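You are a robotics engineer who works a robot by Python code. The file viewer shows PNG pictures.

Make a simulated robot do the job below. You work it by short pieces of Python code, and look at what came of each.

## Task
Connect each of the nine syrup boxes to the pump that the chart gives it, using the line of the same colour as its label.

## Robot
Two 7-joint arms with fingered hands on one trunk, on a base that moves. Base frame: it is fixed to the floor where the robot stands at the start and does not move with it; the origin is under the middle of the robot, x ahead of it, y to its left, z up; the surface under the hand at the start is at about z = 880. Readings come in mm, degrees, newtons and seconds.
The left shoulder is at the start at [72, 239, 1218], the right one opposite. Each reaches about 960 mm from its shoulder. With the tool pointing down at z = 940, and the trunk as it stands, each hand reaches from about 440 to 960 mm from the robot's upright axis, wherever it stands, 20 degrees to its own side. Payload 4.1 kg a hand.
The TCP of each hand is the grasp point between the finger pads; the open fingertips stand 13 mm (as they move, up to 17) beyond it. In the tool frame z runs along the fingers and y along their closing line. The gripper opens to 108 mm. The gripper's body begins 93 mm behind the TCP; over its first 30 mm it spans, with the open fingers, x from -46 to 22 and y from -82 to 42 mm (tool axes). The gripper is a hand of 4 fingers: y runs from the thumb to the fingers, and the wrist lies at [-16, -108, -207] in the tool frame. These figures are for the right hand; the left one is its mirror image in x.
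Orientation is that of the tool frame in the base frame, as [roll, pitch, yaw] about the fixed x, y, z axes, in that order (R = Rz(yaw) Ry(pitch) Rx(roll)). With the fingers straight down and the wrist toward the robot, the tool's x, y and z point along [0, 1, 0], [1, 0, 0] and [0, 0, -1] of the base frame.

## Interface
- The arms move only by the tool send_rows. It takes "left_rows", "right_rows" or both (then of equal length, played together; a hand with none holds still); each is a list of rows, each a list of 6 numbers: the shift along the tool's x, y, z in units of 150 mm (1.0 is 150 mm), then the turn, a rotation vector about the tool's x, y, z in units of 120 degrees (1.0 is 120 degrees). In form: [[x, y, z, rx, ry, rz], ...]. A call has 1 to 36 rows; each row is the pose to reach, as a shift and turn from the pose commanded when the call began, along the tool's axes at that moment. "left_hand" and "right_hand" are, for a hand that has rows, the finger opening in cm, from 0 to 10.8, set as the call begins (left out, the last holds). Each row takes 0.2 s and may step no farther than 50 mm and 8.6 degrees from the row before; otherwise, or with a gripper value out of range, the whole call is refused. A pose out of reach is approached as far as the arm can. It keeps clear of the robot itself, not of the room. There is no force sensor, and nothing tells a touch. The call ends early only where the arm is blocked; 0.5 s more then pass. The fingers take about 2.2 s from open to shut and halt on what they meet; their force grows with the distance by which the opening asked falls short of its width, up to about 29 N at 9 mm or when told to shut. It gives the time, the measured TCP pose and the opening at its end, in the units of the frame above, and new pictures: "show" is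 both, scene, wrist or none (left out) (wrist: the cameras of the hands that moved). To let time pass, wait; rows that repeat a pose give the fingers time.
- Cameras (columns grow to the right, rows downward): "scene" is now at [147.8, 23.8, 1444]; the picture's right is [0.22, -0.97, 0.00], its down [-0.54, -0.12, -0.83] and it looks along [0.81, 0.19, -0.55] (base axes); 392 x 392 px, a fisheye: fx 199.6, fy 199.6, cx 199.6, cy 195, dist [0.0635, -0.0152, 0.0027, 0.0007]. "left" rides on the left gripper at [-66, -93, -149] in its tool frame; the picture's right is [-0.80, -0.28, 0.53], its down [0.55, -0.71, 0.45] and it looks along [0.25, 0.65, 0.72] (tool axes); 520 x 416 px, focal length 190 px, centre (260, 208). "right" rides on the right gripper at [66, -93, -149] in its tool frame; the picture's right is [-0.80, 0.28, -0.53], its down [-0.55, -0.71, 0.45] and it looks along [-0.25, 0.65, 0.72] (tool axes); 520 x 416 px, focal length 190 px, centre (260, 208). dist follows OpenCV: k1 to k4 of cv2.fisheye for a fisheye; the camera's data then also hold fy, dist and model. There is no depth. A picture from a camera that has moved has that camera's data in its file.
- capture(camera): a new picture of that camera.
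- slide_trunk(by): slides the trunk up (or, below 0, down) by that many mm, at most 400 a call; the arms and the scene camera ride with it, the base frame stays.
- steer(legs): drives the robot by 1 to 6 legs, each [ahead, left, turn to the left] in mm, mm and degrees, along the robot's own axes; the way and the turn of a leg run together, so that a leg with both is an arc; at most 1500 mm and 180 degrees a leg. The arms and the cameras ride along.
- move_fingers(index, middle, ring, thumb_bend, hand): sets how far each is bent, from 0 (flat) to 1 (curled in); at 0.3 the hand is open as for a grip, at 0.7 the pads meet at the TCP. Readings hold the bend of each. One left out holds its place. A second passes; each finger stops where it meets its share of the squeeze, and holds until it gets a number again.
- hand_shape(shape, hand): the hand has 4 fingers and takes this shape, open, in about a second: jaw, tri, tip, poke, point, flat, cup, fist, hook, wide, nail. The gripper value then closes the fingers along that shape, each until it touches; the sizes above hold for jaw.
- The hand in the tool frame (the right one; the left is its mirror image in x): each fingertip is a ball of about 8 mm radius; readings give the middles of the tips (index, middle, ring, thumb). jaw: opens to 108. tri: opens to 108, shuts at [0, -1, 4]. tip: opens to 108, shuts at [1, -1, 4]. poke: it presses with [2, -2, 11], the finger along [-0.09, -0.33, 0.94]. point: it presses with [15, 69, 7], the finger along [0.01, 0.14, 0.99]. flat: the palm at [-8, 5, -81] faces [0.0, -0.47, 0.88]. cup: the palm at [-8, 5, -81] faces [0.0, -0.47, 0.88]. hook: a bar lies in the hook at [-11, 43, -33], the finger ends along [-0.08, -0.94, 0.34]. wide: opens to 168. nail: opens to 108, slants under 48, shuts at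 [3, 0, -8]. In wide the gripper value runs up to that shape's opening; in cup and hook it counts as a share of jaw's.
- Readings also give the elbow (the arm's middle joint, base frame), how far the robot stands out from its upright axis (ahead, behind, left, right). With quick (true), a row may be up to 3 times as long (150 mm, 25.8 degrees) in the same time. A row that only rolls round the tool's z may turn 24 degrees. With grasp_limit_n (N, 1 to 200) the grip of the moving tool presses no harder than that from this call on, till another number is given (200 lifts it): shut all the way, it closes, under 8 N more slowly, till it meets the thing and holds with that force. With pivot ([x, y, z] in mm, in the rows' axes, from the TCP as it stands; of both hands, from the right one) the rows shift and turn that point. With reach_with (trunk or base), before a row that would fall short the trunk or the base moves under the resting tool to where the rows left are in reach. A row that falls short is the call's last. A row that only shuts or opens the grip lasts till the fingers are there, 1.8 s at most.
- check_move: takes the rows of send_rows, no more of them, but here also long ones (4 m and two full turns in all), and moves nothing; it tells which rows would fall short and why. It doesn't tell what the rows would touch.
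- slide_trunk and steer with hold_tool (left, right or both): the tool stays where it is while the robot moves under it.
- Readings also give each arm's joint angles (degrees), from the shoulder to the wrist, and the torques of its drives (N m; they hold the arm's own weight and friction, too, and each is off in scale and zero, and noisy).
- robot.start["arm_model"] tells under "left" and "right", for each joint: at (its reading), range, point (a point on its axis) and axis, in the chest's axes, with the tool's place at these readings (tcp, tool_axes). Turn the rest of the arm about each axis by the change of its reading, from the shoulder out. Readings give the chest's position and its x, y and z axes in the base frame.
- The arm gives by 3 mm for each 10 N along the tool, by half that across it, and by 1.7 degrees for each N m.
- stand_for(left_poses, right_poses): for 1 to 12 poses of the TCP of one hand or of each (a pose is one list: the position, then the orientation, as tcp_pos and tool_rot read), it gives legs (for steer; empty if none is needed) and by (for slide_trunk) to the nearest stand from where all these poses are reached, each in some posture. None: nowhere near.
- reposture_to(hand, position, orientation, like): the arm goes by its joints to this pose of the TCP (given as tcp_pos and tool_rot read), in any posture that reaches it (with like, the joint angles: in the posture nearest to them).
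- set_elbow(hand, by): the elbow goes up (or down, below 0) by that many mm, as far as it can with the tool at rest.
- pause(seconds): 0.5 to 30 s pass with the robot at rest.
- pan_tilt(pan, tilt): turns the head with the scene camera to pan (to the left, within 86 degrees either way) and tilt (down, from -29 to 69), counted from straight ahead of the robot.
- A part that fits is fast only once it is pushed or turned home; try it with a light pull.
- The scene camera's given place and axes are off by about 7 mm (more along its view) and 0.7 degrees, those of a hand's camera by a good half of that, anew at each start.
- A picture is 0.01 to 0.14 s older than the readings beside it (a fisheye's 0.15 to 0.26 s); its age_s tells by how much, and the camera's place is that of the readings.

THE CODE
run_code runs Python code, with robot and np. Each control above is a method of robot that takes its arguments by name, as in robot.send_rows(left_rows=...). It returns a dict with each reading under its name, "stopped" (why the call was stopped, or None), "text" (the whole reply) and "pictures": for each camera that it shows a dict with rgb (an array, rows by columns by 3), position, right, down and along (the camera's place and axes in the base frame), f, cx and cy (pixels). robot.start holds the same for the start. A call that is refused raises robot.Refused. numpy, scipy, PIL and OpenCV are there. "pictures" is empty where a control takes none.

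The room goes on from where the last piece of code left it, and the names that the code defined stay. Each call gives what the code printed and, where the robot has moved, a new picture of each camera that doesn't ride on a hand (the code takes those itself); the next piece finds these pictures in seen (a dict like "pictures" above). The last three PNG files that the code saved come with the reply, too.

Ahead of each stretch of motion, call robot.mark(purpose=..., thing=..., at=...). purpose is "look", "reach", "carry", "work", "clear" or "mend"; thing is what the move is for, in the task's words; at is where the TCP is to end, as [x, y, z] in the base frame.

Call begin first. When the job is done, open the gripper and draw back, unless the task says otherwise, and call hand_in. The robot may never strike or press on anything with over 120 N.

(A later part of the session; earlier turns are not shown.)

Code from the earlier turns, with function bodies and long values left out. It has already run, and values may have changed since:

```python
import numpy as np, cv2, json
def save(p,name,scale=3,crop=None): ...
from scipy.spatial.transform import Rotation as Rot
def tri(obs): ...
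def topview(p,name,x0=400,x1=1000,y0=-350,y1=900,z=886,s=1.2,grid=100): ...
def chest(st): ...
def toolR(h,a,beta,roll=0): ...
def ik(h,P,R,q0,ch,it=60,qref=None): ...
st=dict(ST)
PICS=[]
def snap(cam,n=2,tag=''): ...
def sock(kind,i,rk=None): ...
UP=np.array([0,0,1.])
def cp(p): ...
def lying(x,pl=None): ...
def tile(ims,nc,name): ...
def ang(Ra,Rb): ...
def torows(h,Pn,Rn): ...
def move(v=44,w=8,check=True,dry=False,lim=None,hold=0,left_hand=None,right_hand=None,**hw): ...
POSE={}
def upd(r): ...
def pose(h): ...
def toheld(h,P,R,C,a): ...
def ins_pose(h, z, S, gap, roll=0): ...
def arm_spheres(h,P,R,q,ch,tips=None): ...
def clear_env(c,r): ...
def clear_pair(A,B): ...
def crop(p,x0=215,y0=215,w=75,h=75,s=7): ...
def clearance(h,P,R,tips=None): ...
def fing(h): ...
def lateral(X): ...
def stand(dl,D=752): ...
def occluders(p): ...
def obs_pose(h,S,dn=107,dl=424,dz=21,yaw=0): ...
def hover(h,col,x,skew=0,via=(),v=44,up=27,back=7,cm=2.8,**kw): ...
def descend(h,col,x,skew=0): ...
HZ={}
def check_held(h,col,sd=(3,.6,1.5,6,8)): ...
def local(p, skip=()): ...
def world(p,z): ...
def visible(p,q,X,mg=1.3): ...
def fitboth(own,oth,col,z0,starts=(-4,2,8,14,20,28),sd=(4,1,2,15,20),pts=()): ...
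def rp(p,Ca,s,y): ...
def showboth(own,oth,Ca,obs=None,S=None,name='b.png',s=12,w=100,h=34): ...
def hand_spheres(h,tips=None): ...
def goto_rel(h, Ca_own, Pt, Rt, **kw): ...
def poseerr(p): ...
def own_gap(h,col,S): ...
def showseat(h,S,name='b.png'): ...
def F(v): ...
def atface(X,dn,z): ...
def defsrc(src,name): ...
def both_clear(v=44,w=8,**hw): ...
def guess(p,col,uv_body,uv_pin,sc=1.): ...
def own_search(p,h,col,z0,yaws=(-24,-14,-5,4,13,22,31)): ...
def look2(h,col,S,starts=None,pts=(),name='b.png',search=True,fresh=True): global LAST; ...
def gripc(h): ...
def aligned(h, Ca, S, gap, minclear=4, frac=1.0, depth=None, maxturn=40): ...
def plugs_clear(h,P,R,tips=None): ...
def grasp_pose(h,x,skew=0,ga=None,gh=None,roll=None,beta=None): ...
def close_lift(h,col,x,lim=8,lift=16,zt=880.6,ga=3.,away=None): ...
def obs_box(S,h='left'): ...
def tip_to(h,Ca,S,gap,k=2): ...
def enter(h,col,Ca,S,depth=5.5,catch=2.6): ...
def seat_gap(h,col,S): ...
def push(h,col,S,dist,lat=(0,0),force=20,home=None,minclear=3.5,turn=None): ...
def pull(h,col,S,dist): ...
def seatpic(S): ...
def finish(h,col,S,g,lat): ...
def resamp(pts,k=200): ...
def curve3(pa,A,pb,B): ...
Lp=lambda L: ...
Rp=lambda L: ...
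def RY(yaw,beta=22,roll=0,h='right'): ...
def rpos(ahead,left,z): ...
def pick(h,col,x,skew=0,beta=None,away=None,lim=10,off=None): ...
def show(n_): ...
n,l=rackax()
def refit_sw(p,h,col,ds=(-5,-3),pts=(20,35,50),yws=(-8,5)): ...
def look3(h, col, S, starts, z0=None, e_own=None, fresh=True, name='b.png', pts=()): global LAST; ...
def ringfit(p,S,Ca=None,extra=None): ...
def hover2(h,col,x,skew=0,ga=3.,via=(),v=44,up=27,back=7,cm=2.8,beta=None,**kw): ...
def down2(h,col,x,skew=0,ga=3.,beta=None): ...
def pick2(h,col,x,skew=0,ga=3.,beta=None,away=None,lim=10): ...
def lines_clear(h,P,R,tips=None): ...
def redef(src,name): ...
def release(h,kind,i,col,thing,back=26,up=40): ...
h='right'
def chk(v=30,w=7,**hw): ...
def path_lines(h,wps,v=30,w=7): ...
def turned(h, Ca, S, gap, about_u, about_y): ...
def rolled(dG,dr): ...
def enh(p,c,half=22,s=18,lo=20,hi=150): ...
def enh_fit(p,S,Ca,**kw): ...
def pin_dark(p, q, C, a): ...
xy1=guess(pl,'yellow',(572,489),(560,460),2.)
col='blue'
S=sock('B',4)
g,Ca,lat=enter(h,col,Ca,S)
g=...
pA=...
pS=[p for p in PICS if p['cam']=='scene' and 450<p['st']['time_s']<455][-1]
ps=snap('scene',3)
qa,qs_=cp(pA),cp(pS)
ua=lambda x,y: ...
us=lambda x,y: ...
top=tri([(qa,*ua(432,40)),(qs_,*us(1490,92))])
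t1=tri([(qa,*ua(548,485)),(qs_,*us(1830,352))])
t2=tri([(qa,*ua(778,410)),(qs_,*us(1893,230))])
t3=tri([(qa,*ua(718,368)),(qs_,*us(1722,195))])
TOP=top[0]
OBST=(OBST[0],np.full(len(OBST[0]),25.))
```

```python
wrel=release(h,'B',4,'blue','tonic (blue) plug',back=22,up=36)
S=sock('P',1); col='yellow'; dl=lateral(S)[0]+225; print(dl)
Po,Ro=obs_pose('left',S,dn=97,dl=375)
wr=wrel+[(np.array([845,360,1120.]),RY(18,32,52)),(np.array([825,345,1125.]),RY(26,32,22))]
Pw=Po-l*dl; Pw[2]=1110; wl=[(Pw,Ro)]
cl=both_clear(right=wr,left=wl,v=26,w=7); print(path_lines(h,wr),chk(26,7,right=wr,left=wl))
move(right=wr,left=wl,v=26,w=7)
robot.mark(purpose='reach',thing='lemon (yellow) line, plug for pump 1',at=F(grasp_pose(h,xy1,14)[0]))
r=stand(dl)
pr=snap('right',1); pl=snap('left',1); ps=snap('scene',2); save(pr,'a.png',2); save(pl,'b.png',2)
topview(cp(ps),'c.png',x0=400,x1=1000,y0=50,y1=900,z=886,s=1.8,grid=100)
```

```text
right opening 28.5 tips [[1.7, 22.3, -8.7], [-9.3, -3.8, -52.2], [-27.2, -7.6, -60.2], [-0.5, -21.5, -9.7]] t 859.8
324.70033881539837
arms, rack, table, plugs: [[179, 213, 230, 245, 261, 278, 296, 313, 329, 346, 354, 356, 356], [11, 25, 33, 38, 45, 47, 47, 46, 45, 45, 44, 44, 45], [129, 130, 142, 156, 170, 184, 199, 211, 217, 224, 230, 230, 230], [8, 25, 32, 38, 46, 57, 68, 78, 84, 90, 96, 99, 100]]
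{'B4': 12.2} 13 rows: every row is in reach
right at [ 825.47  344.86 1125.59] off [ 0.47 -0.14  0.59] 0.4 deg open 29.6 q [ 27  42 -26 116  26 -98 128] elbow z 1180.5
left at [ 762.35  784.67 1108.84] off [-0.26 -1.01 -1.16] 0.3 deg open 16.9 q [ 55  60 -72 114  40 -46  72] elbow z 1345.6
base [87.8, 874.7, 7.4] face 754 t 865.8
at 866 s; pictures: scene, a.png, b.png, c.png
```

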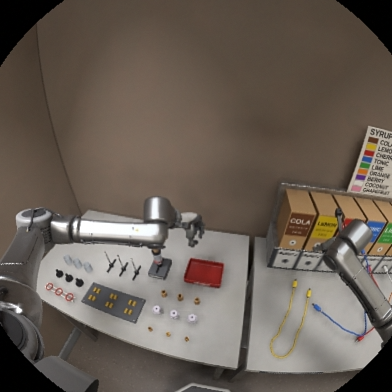

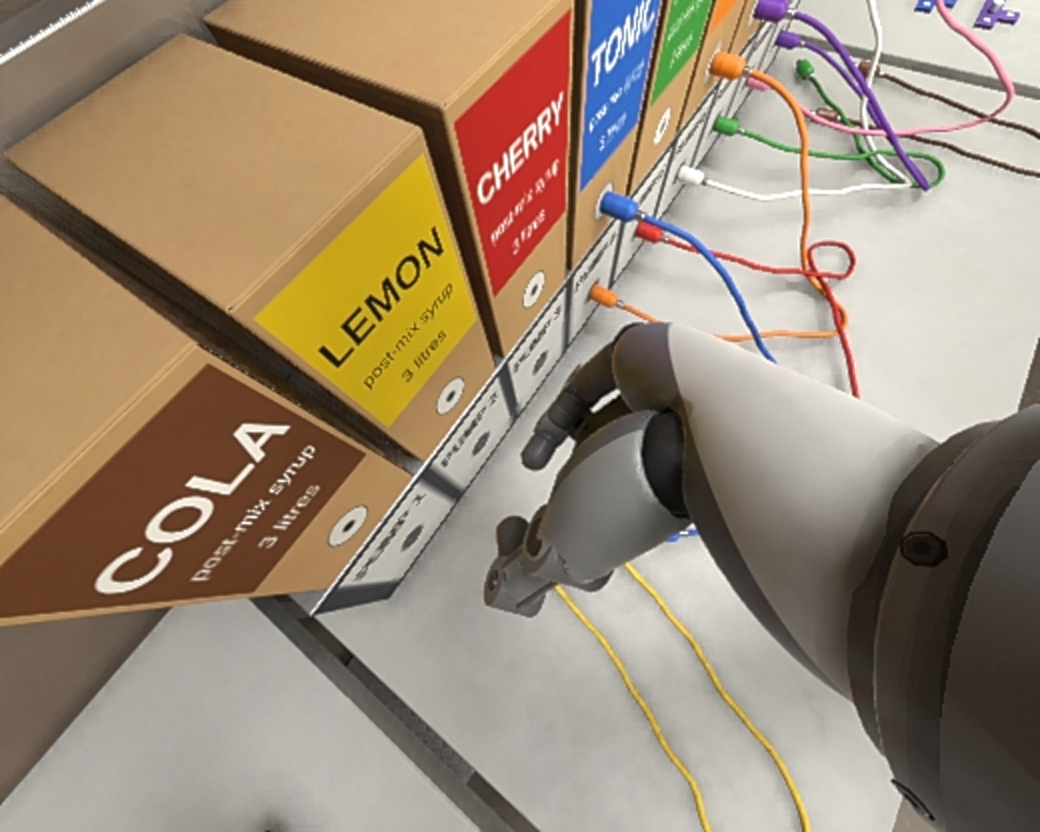

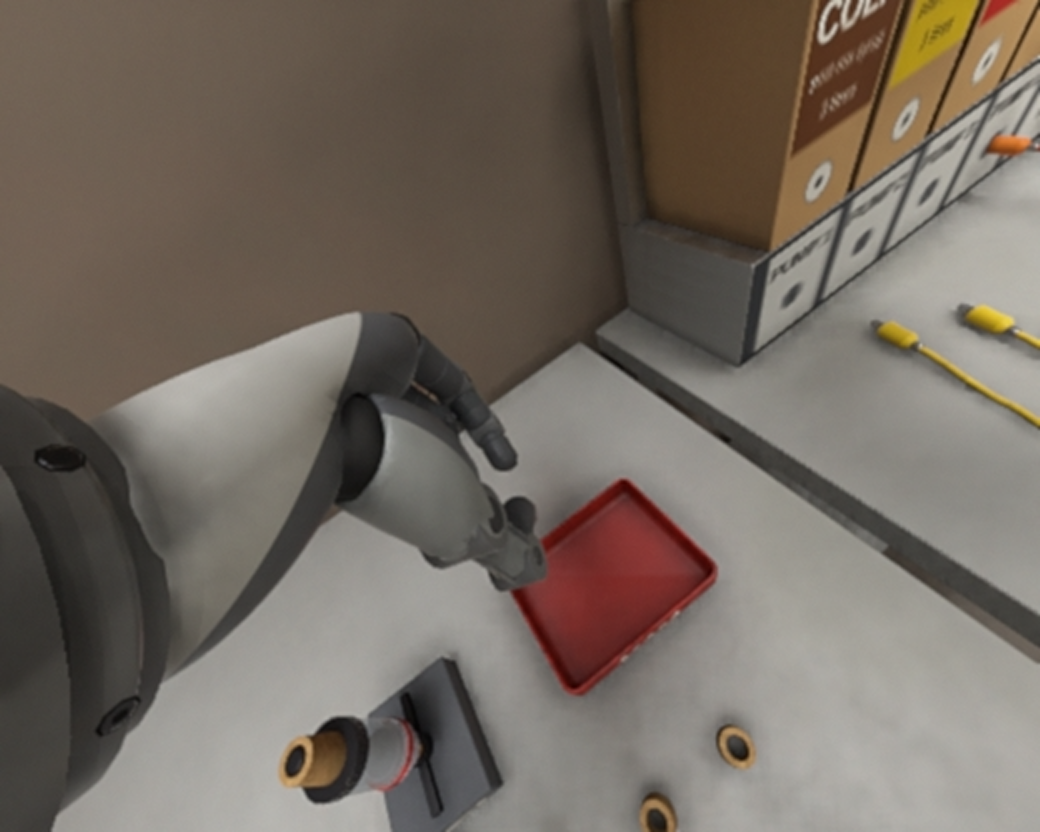

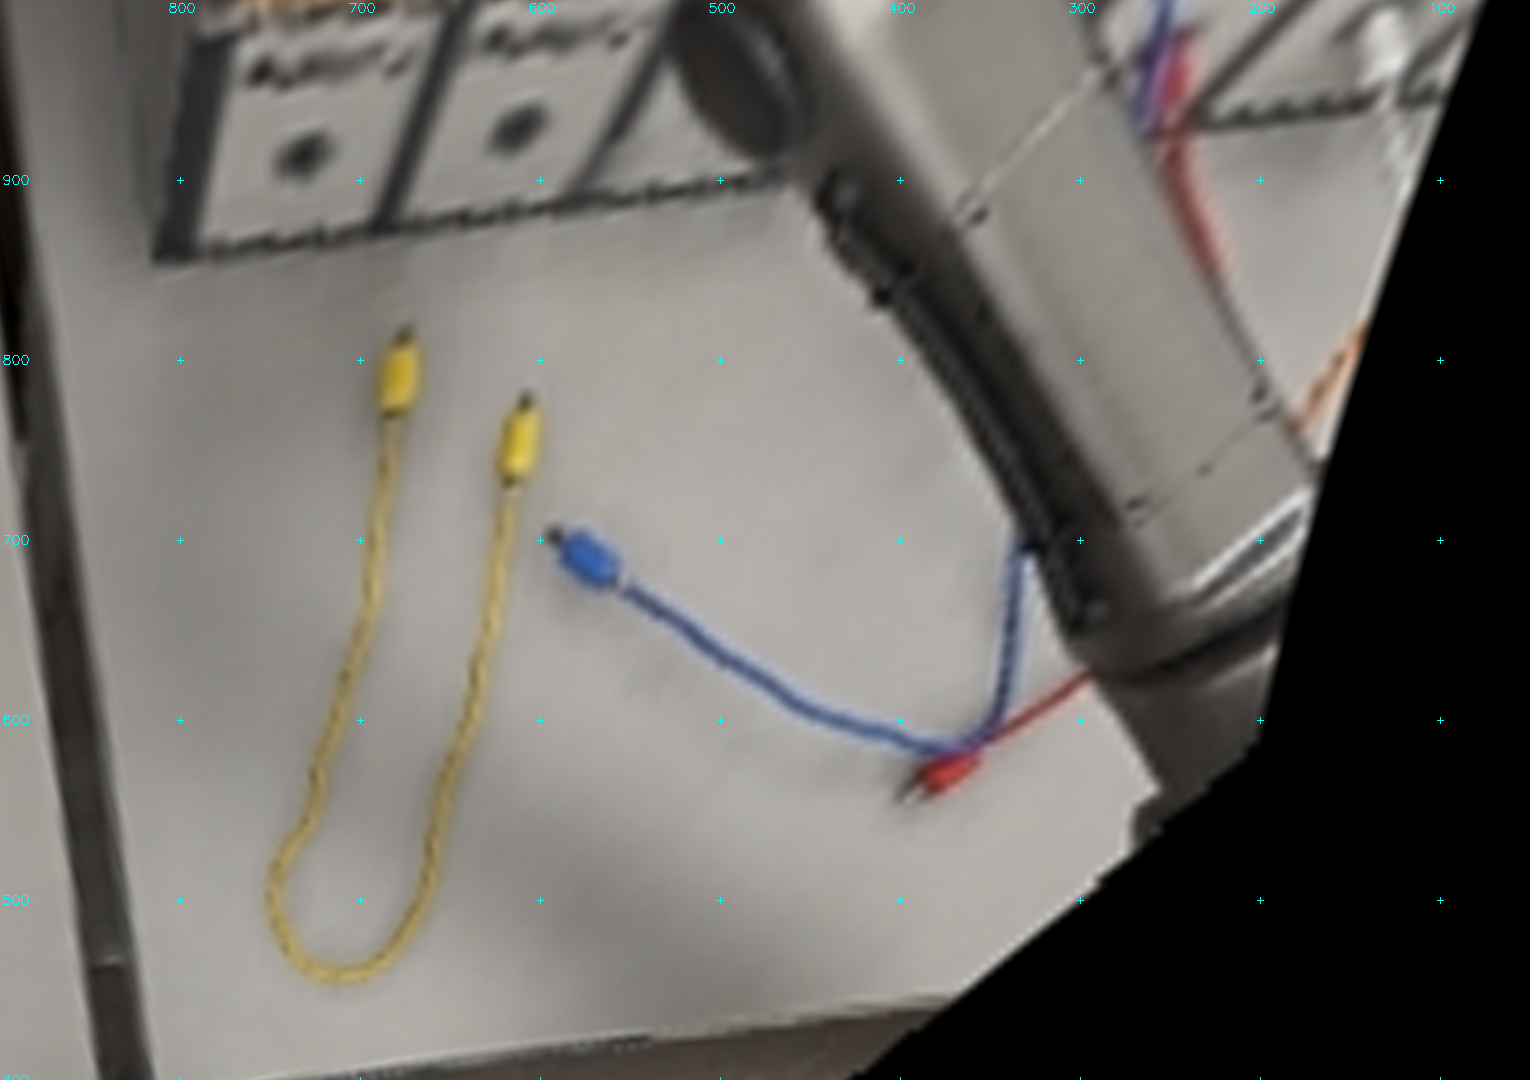

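```python
print(local(pr),local(pl))
x=guess(pl,col,(897,335),(874,324),2.); sk=14
q=ik('left',Po,Ro,st['left_joint angles'],chest(st))[0]; d_=clear_pair(arm_spheres('left',Po,Ro,q,chest(st)),OBST); print('syringe',d_, Po)
Pg,Rg=grasp_pose(h,x,sk); via=[(np.array([778,680,1010.]),RY(20,32,6))]
cl=both_clear(right=via+[(Pg+[0,0,27]-lying(x)[1]*7,Rg)],left=[(Po,Ro)],v=30,w=7)
assert d_>50
x0_=x.copy(); x,im,p=hover2(h,col,x,sk,via=via,v=30,w=7,left=[(Po,Ro)])
tile([im],1,'b.png')
assert np.abs(x-x0_).max()<7
x=pick2(h,col,x,sk,ga=3,lim=10)
```

```text
(['P1', 'P2', 'P3', 'B1', 'B2', 'B3', 'B5'], [-0.43, 0.56, 1.34, -0.08, -0.01, 0.0], 0.11) (['P1', 'P2', 'P3', 'B1', 'B2', 'B3'], [-0.31, -0.42, 0.3, -0.02, -0.09, -0.03], 0.1)
yellow [786.39 686.14  -7.15] rms 0.32 lateral [-275.  661.] face 87
syringe 61.67490586445513 [ 719.56 1107.52  960.38]
arms, rack, table, plugs: [[346, 326, 307, 289, 272, 256, 242, 229, 225], [78, 80, 81, 83, 85, 88, 90, 92, 92], [219, 197, 171, 145, 118, 91, 64, 37, 27], [216, 216, 218, 222, 229, 236, 236, 238, 240]]
right at [775.54 687.25 903.65] off [-0.94 -0.79 -2.95] 0.2 deg open 29.6 q [ 25  24 -50  82 -12 -92 151] elbow z 1106.9
left at [ 719.38 1110.32  959.43] off [-0.18  2.81 -0.95] 0.4 deg open 16.9 q [ 44  49 -74  98  27 -35  71] elbow z 1253.7
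plug [787.63 683.41  -6.94] rms 0.29 moved [ 1.24 -2.73  0.22]
right at [784.09 685.96 880.61] off [-0.57  1.53  1.01] 0.2 deg open 29.6 q [ 26  22 -50  75 -12 -88 152] elbow z 1110.2
plug [785.39 684.27  -6.83] rms 0.25 in tool [ 1.08  1.86  8.58 13.82 -0.04] t 869.7 open 29.6 idx [1.7, 22.3, -8.7] th [0.0, -22.0, -10.1] mid z -51.2
[784.06 683.1  880.47] t 871.1 open 14.7 idx [2.4, 14.9, -6.9] th [1.1, -15.3, -9.3] mid z -56.1
lay [ 1.45 -0.96  8.74 13.76 -0.01] gripped [ 2.32 -0.34  8.96 10.42 -0.2 ] 0.25
right at [783.9  685.18 897.49] off [-0.16  2.08  1.02] 0.3 deg open 13.7 q [ 26  24 -50  79 -11 -90 152] elbow z 1111.5
t 872.3 open 13.7 idx [2.4, 14.9, -6.9] th [1.1, -15.3, -9.3] mid z -60.2
lifted [ 2.55 -0.03  8.72 10.89  0.5 ] 0.30
at 872 s; pictures: scene, b.png, a.png
```

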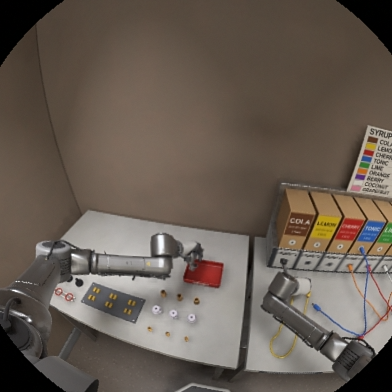

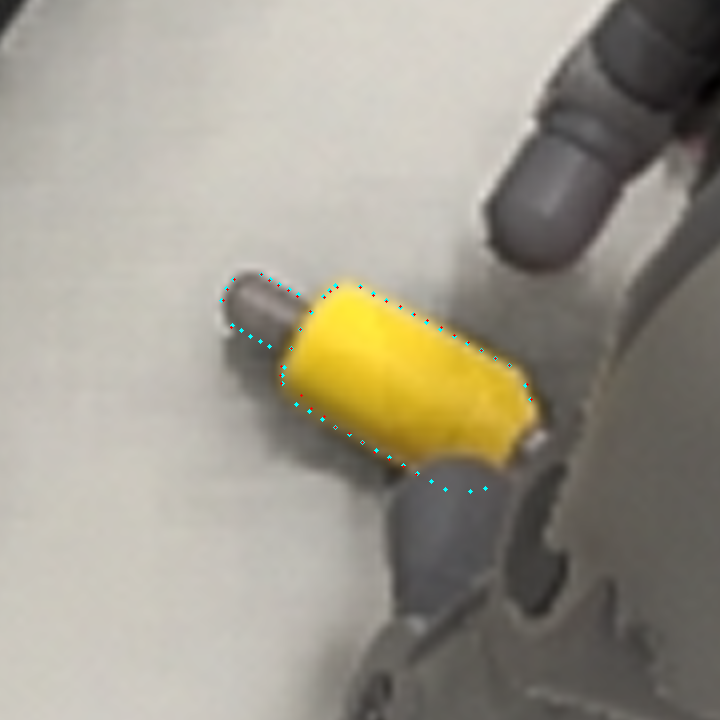

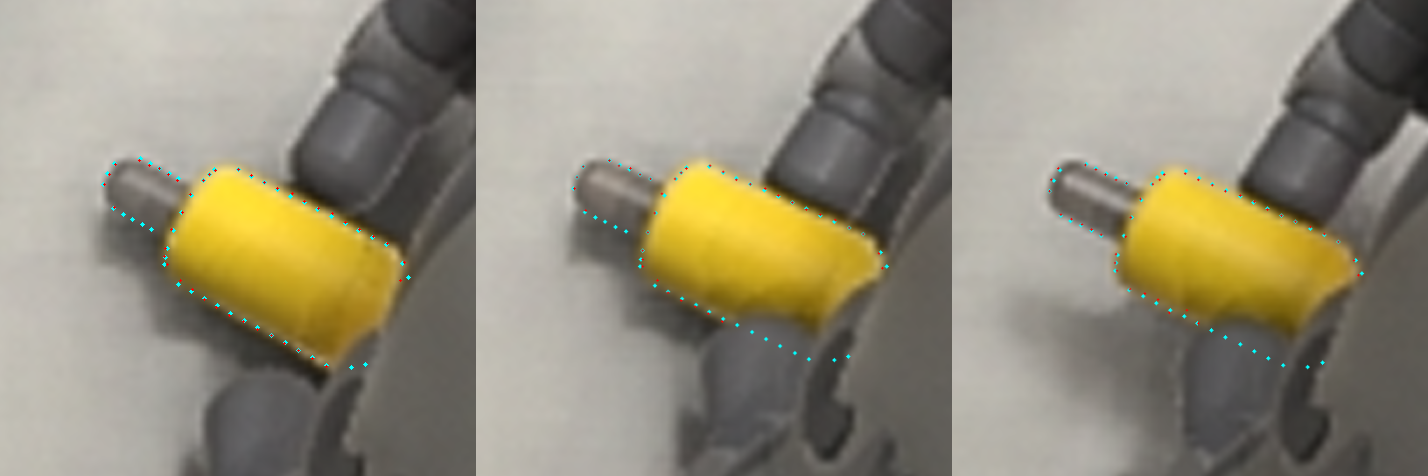

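```python
P,R=pose(h); zi=HZ[h].copy(); zi[3]=2; zi[4]=4
Pi,Ri=ins_pose(h,zi,S,13,4)
wr=[(Pi-n*28-l*22-UP*8,Ri),(Pi,Ri)]
robot.mark(purpose='carry',thing='lemon (yellow) line to pump 1',at=F(Pi))
move(right=wr,v=16,w=6,right_hand=0,lim=13); print(fing(h))
Ca=look2(h,col,S,starts=np.arange(-6,22,3))
```

```text
right at [822.28 743.49 930.35] off [ 0.33  0.14 -0.53] 0.3 deg open 13.7 q [ 34  19 -48  75  -3 -92 146] elbow z 1131.5
t 874.1 open 13.7 idx [2.4, 14.9, -6.9] th [1.1, -15.3, -9.3] mid z -62.4
own 29.4 [2.76 0.28 8.28 9.9  1.37]
rings ([0.07, -0.13, -0.03], 48) ([0.2, -0.25, -0.14], 48)
  score 80.8 [30.6 22.7] [2.96 0.82 7.55 8.11 4.39]
  score 79.3 [30.4 22.1] [2.96 0.83 7.54 8.13 4.43]
  score 79.3 [30.4 22.1] [2.96 0.83 7.54 8.13 4.44]
pin end: gap 11.0 left -3.7 up -2.3 | yaw -6.4 pitch -0.1
at 874 s; pictures: scene, b.png
```

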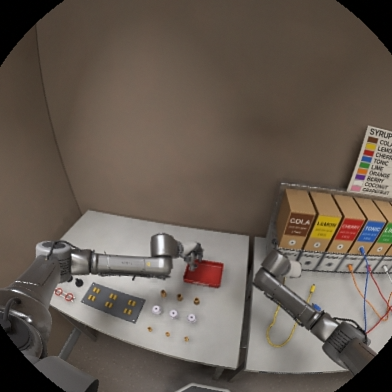

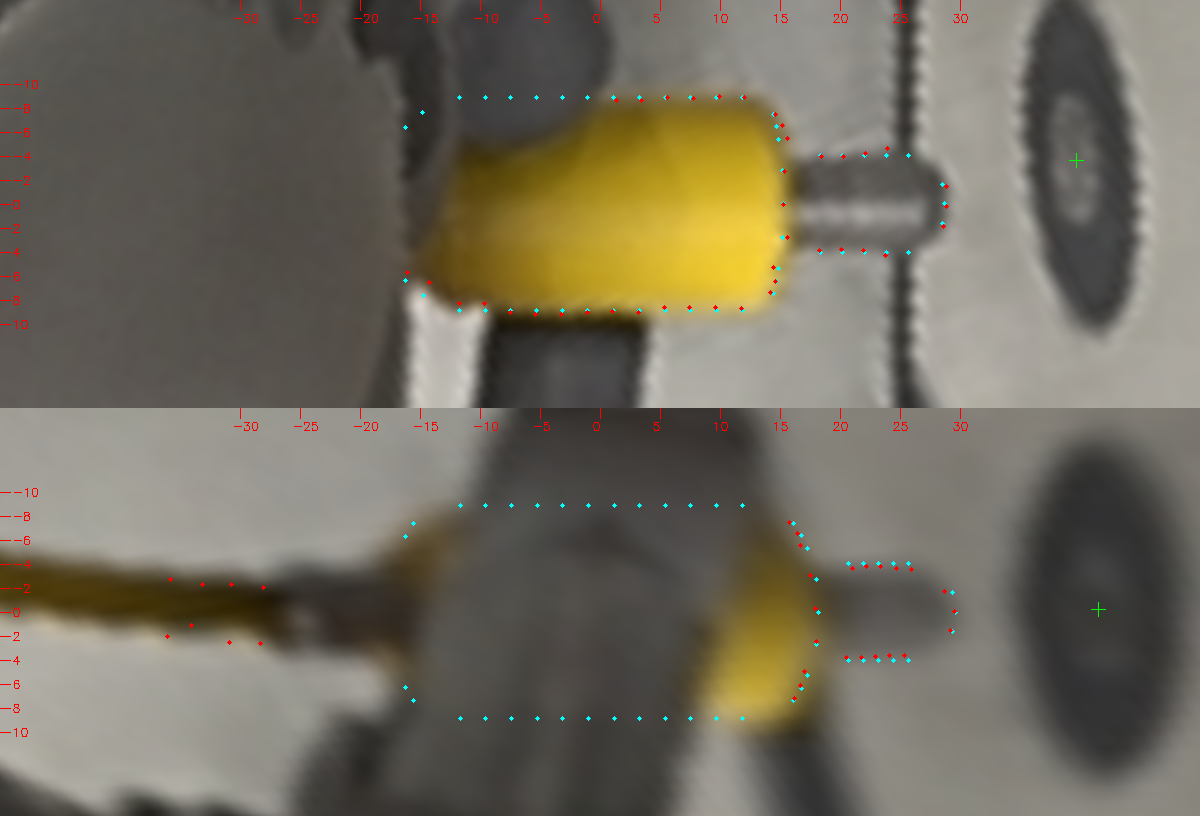

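```python
POSE[h]=poseerr(LAST[0]); Pt,Rt=aligned(h,Ca,S,gap=5,frac=.5,depth=5.5)
move(right=[(Pt,Rt)],v=5,w=3)
Ca=look2(h,col,S,search=False,starts=HZ[h][4]+np.array([-3,0,3,6,9,12])); print(fing(h))
```

```text
left tipped by 0.0, clearance 17.2
right at [828.25 746.4  933.47] off [-0.98 -0.06  1.32] 0.3 deg open 13.7 q [ 34  20 -49  75  -3 -90 143] elbow z 1131.5
rings ([0.05, -0.01, 0.01], 44) ([0.11, -0.21, -0.18], 42)
  score 72.4 [30.6 18.5] [3.2  1.24 7.07 7.82 5.17]
  score 72.4 [30.6 18.5] [3.2  1.24 7.07 7.82 5.17]
  score 72.4 [30.6 18.5] [3.2  1.24 7.07 7.82 5.17]
pin end: gap 5.7 left -0.1 up 0.4 | yaw -2.9 pitch 0.5
t 875.2 open 13.7 idx [2.4, 14.9, -6.9] th [1.1, -15.3, -9.3] mid z -62.4
at 875 s; pictures: scene, b.png
```

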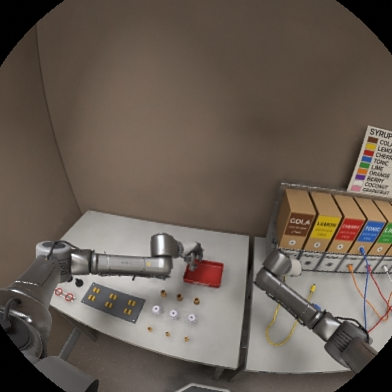

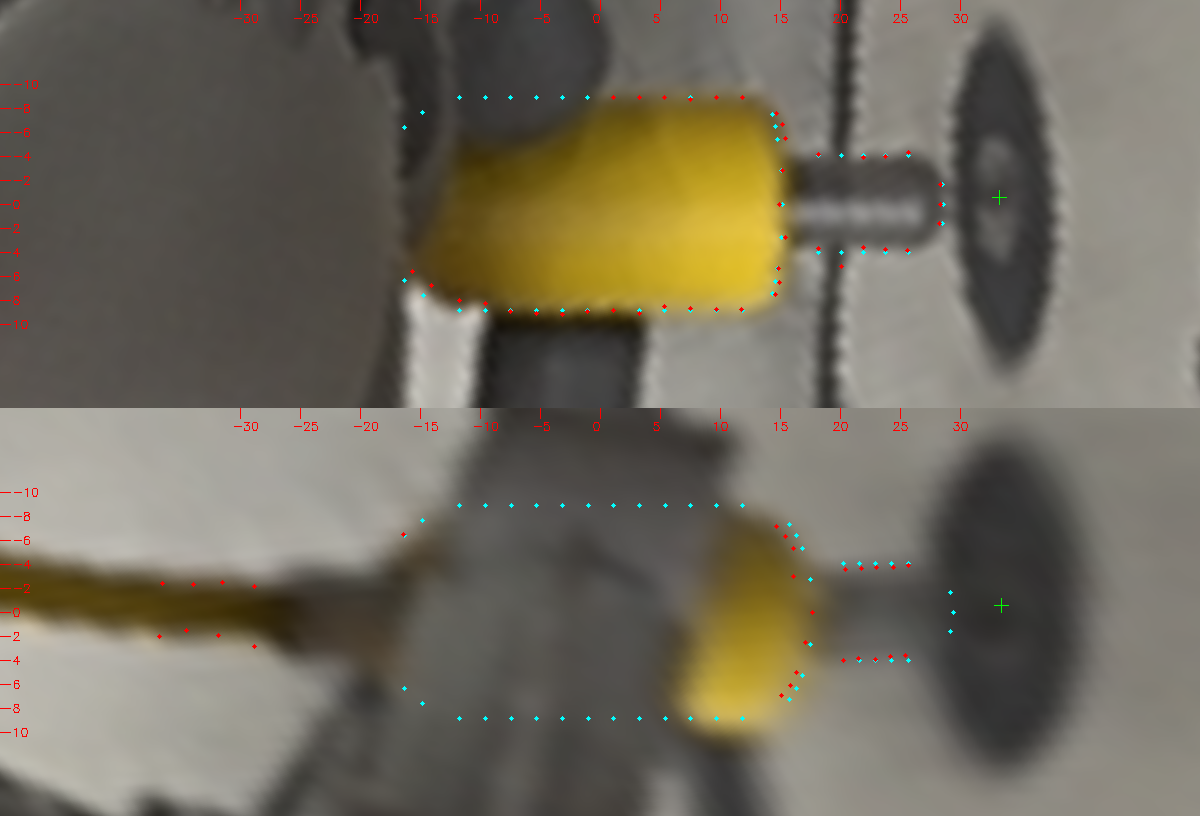

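```python
robot.mark(purpose='work',thing='lemon (yellow) plug into pump 1',at=F(S-n*15))
g,Ca,lat=enter(h,col,Ca,S)
if g<12.3:
    g,short=finish(h,col,S,g,lat)
```

```text
hand off [-2.43 -1.35  1.99] t 876.9 open 13.6 idx [1.9, 13.2, -7.2] th [1.1, -15.3, -9.3] mid z -62.4
rings ([0.35, -0.15, 0.01], 42) ([0.51, 0.48, -0.15], 41)
  score 58.9 [26.6 15.3] [2.53 0.32 7.34 5.2  3.58]
  score 58.9 [26.6 15.3] [2.53 0.32 7.34 5.2  3.58]
  score 58.9 [26.6 15.3] [2.53 0.32 7.34 5.19 3.58]
pin end: gap -3.5 left 0.6 up 0.7 | yaw -0.2 pitch -0.9
body to face 10.9 (free 8.9); grip left 0.7 up 1.2
rings ([-0.56, 1.34, -0.13], 29) None
  score 17.3 [5.2 5.7] [-0.35  0.18  5.34  8.85  6.17]
pin end: gap -15.9 left -4.5 up -1.0 | yaw -4.0 pitch 1.6
pushed (back 0.0, turn -0.0): body to face -1.6 arm short -1.3 clear -0.6 t 878.4 open 13.2 idx [8.0, 11.5, -8.2] th [0.8, -14.7, -10.5] mid z -64.7
rings ([-0.57, -0.59, 0.12], 34) None
  score 38.6 [16.6 10. ] [-3.32 -0.9   5.61  9.37  1.22]
pin end: gap -12.4 left -2.2 up -3.9 | yaw -4.3 pitch -3.4
pulled: body to face 1.9 hand moved 0.4
at 880 s; pictures: scene, b.png, s.png, a.png
```

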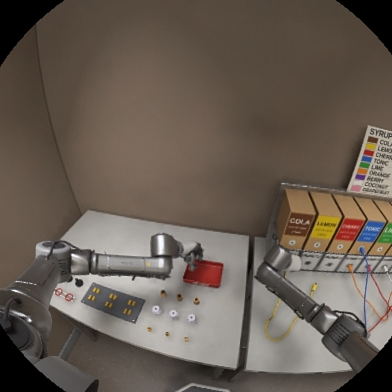

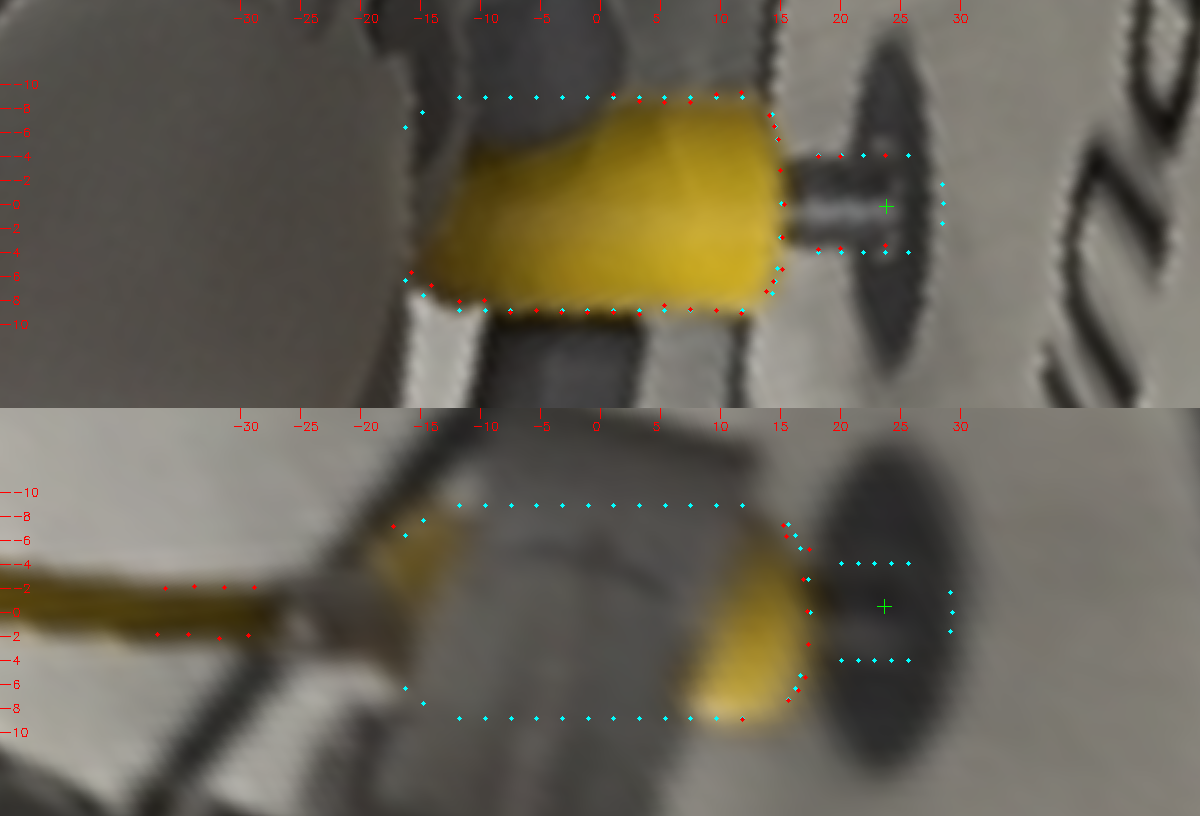

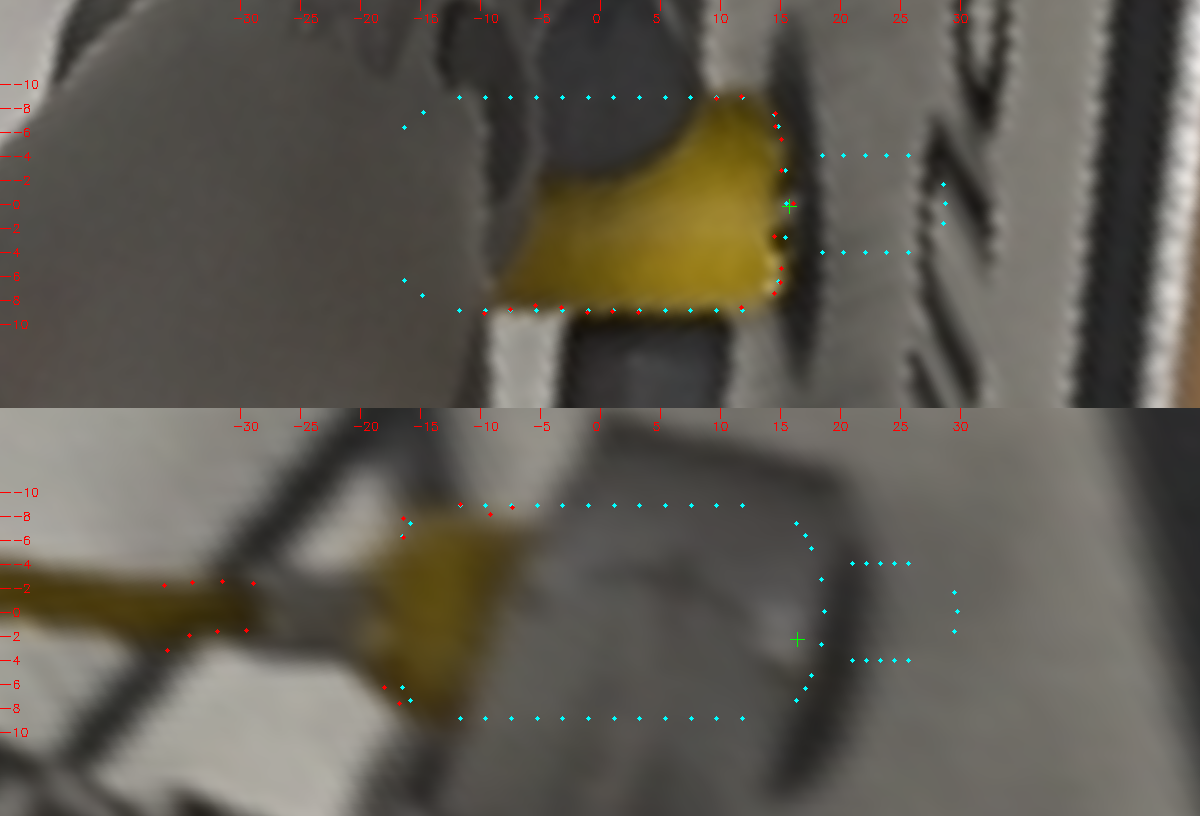

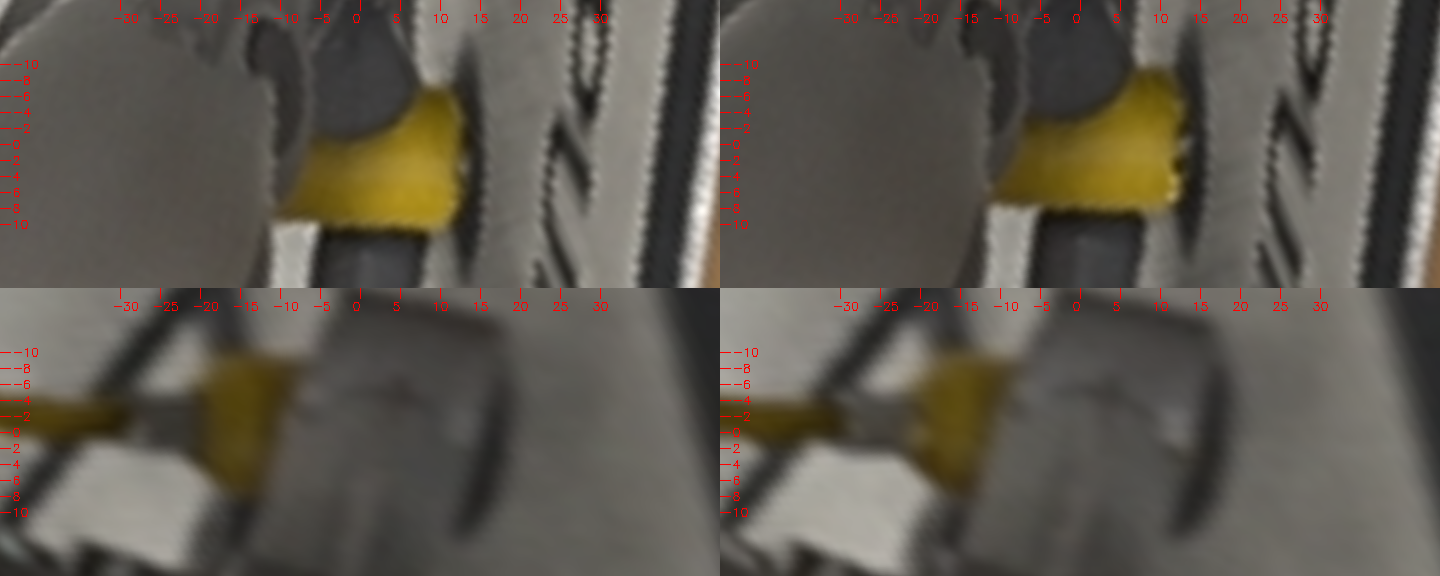

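```python
robot.mark(purpose='mend',thing='lemon (yellow) plug into pump 1',at=F(S-n*22))
P,R=poseerr(LAST[0]); POSE[h]=(P,R)
Rq=toolR(h,n,32,4); Pq=S-n*(2+13.25+6.5)-Rq@gripc(h); print(Pq-P,ang(R,Rq),clearance(h,Pq+n*4,Rq))
upd(robot.send_rows(right_rows=torows(h,[P,P,P,P+(Pq-P)*.5,Pq,Pq],[R,R,R,Rot.from_matrix([R,Rq]).mean().as_matrix(),Rq,Rq]),right_hand=2.5)); print(fing(h))
Pm,Rm=pose(h); HZ[h]=toheld(h,Pm,Rm,S-n*(13.25+1.5),n)
g=seat_gap(h,col,S); print(g); save(seatpic(S),'a.png',1.5)
```

```text
[-6.9   0.06 -0.68] 6.55158563008499 (np.float64(9.6), np.float64(50.4))
t 882.1 open 26.0 idx [2.5, 20.1, -8.2] th [0.4, -20.9, -8.7] mid z -51.3
rings ([0.07, 0.16, 0.07], 36) ([0.68, 0.59, -0.1], 25)
  score 60.9 [30.4 14.9] [ 4.96 -0.02  8.16 -1.63  2.43]
pin end: gap -12.2 left 1.2 up 1.6 | yaw 1.9 pitch 2.6
2.116383725903626
at 882 s; pictures: scene, s.png, a.png
```

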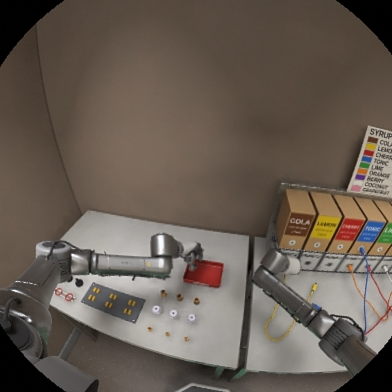

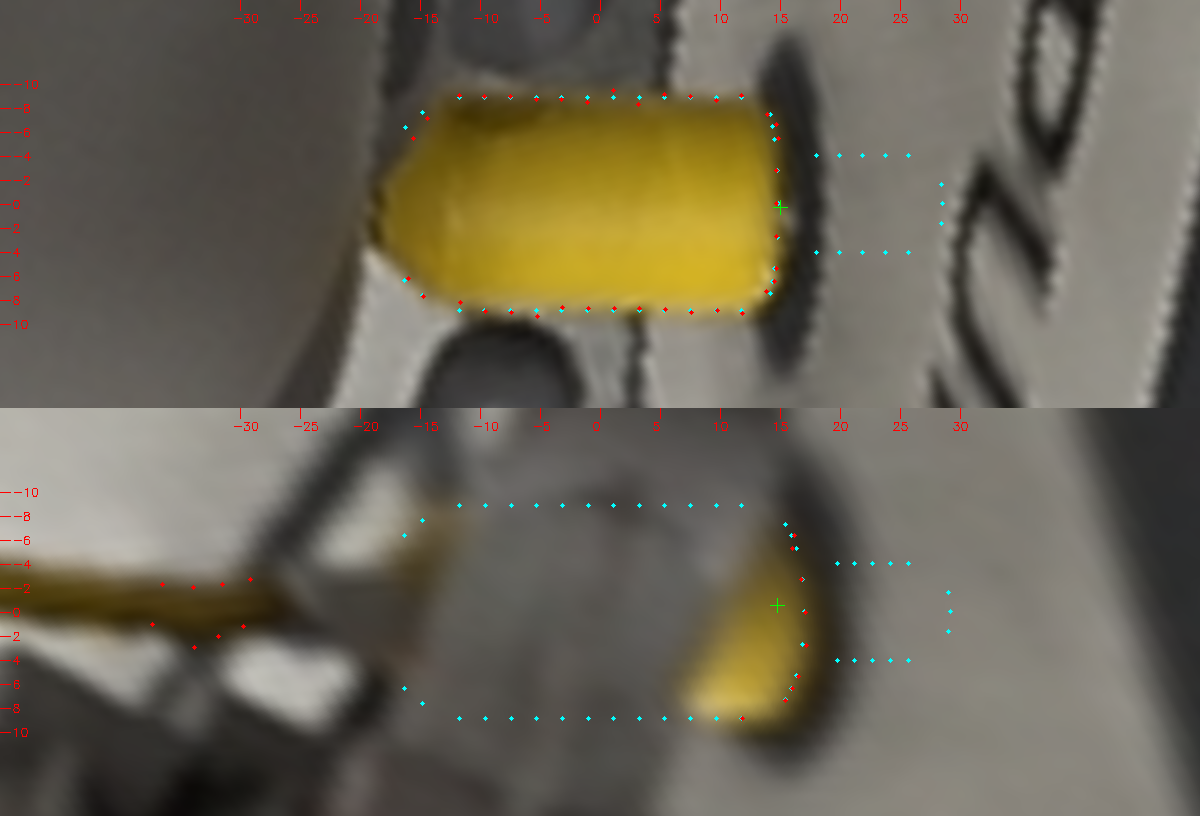

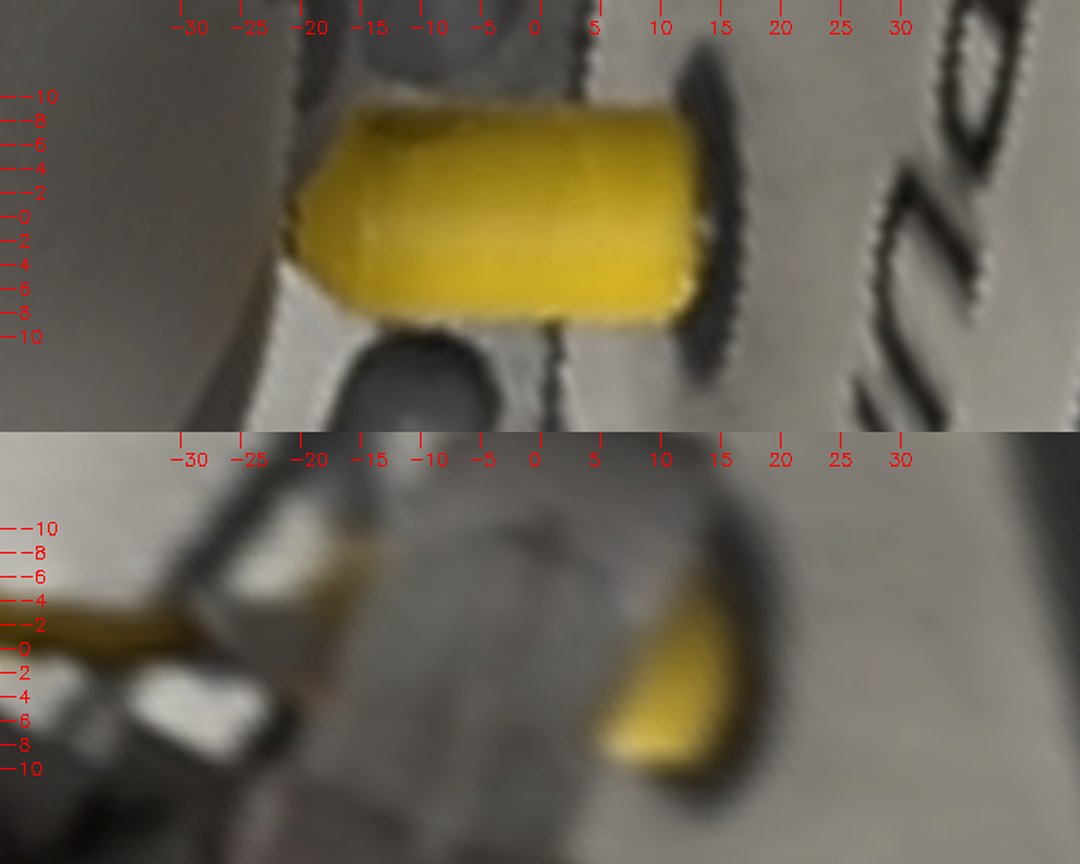

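```python
i0=seatpic(S); P,R=pose(h)
upd(robot.send_rows(right_rows=torows(h,[P+n*.8]*4,[R]*4),right_hand=0,grasp_limit_n=24)); print(fing(h))
g,short=push(h,col,S,6.5,(0,0),force=24,turn=0)
tile([i0,seatpic(S)],2,'a.png')
```

```text
t 883.8 open 13.0 idx [4.3, 13.7, -7.5] th [0.8, -12.9, -9.7] mid z -59.2
rings ([0.0, 0.1, 0.05], 37) ([0.73, 1.22, 0.48], 26)
  score 49.4 [23.3 13.2] [ 2.85 -0.56 11.   -3.42  1.62]
pin end: gap -13.4 left 1.5 up 3.2 | yaw 3.3 pitch 1.9
pushed (back 0.0, turn 0.0): body to face 0.9 arm short 4.8 clear 12.3 t 884.7 open 13.1 idx [2.9, 13.7, -7.7] th [0.8, -12.9, -9.7] mid z -63.7
at 885 s; pictures: scene, s.png, a.png
```

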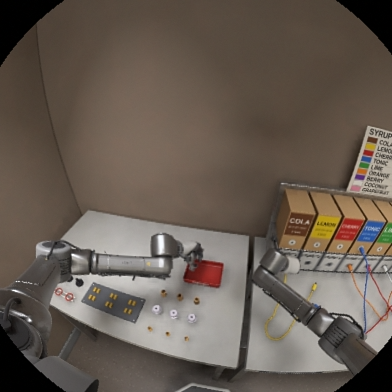

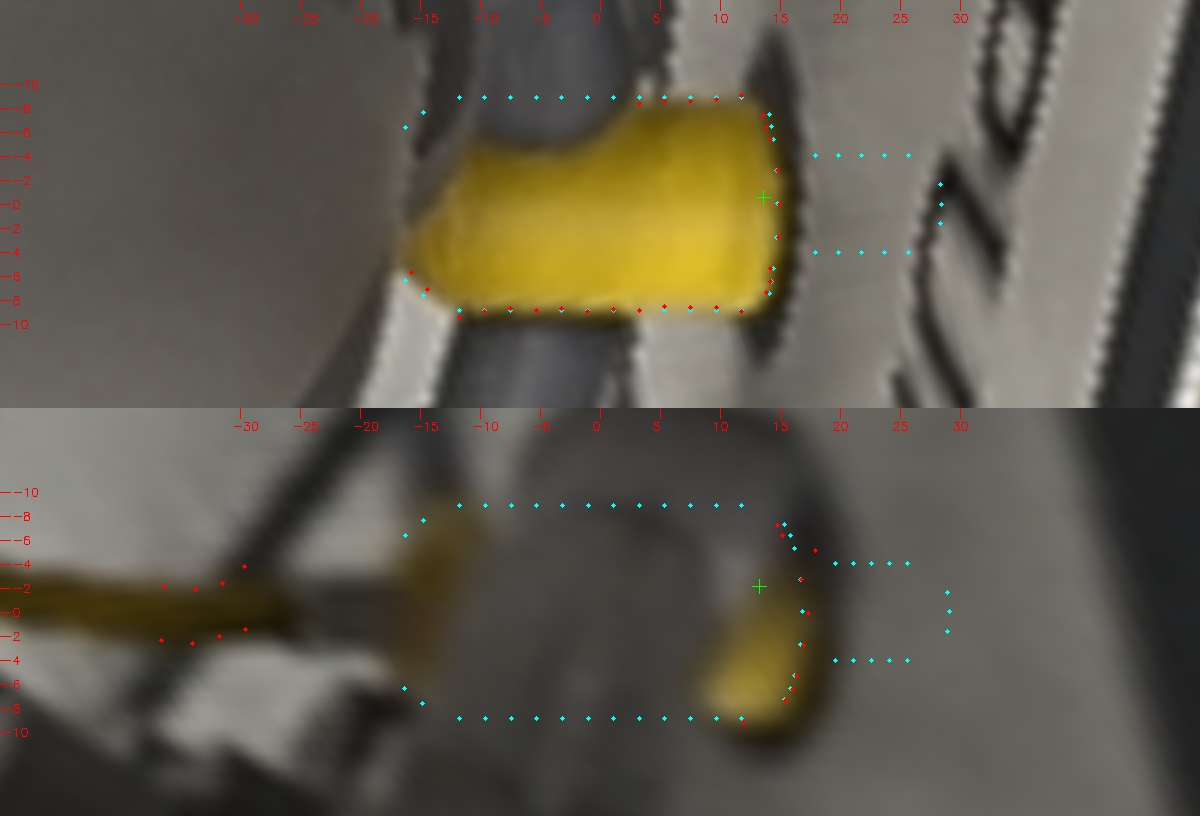

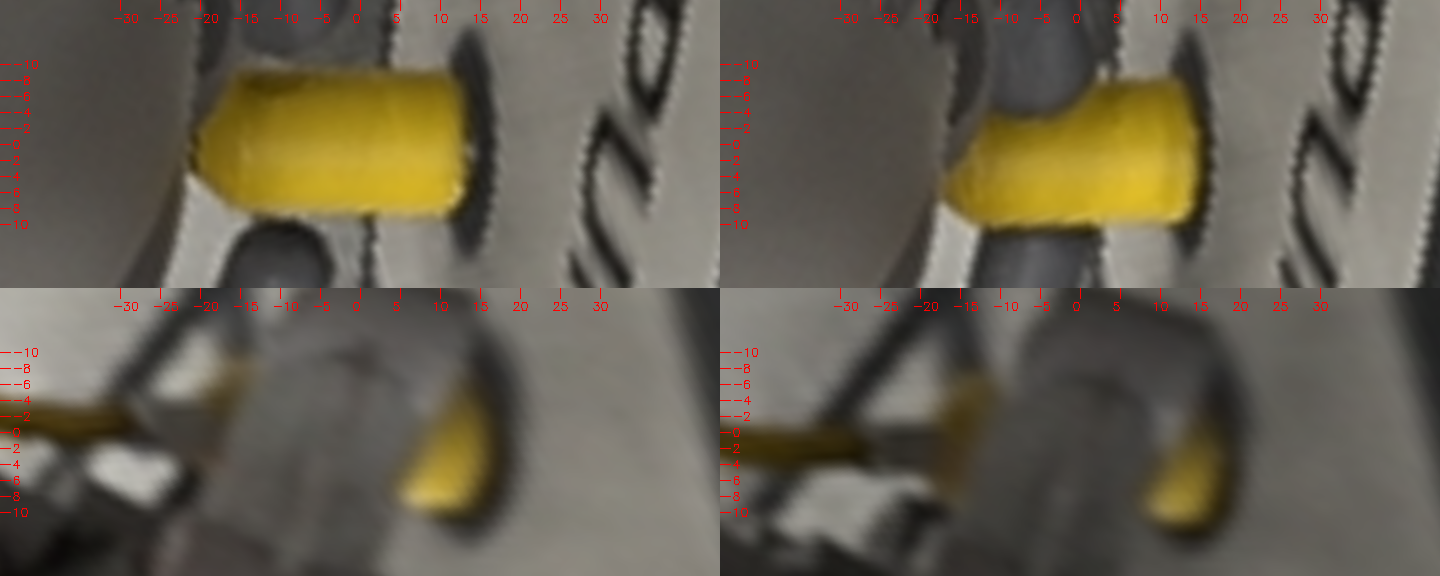

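```python
i0=seatpic(S); g=pull(h,col,S,short+3.0); tile([i0,seatpic(S)],2,'a.png'); print(fing(h))
```

```text
rings ([0.11, 0.16, -0.02], 36) ([0.39, 1.04, -0.08], 27)
  score 50.3 [25.6 12. ] [ 4.47  0.37  9.32 -1.29 -0.3 ]
pin end: gap -13.8 left 0.2 up 0.8 | yaw 1.5 pitch -0.3
pulled: body to face 0.6 hand moved -0.9
t 885.6 open 12.9 idx [2.9, 13.7, -7.7] th [0.8, -12.9, -9.7] mid z -63.7
at 886 s; pictures: scene, s.png, a.png
```

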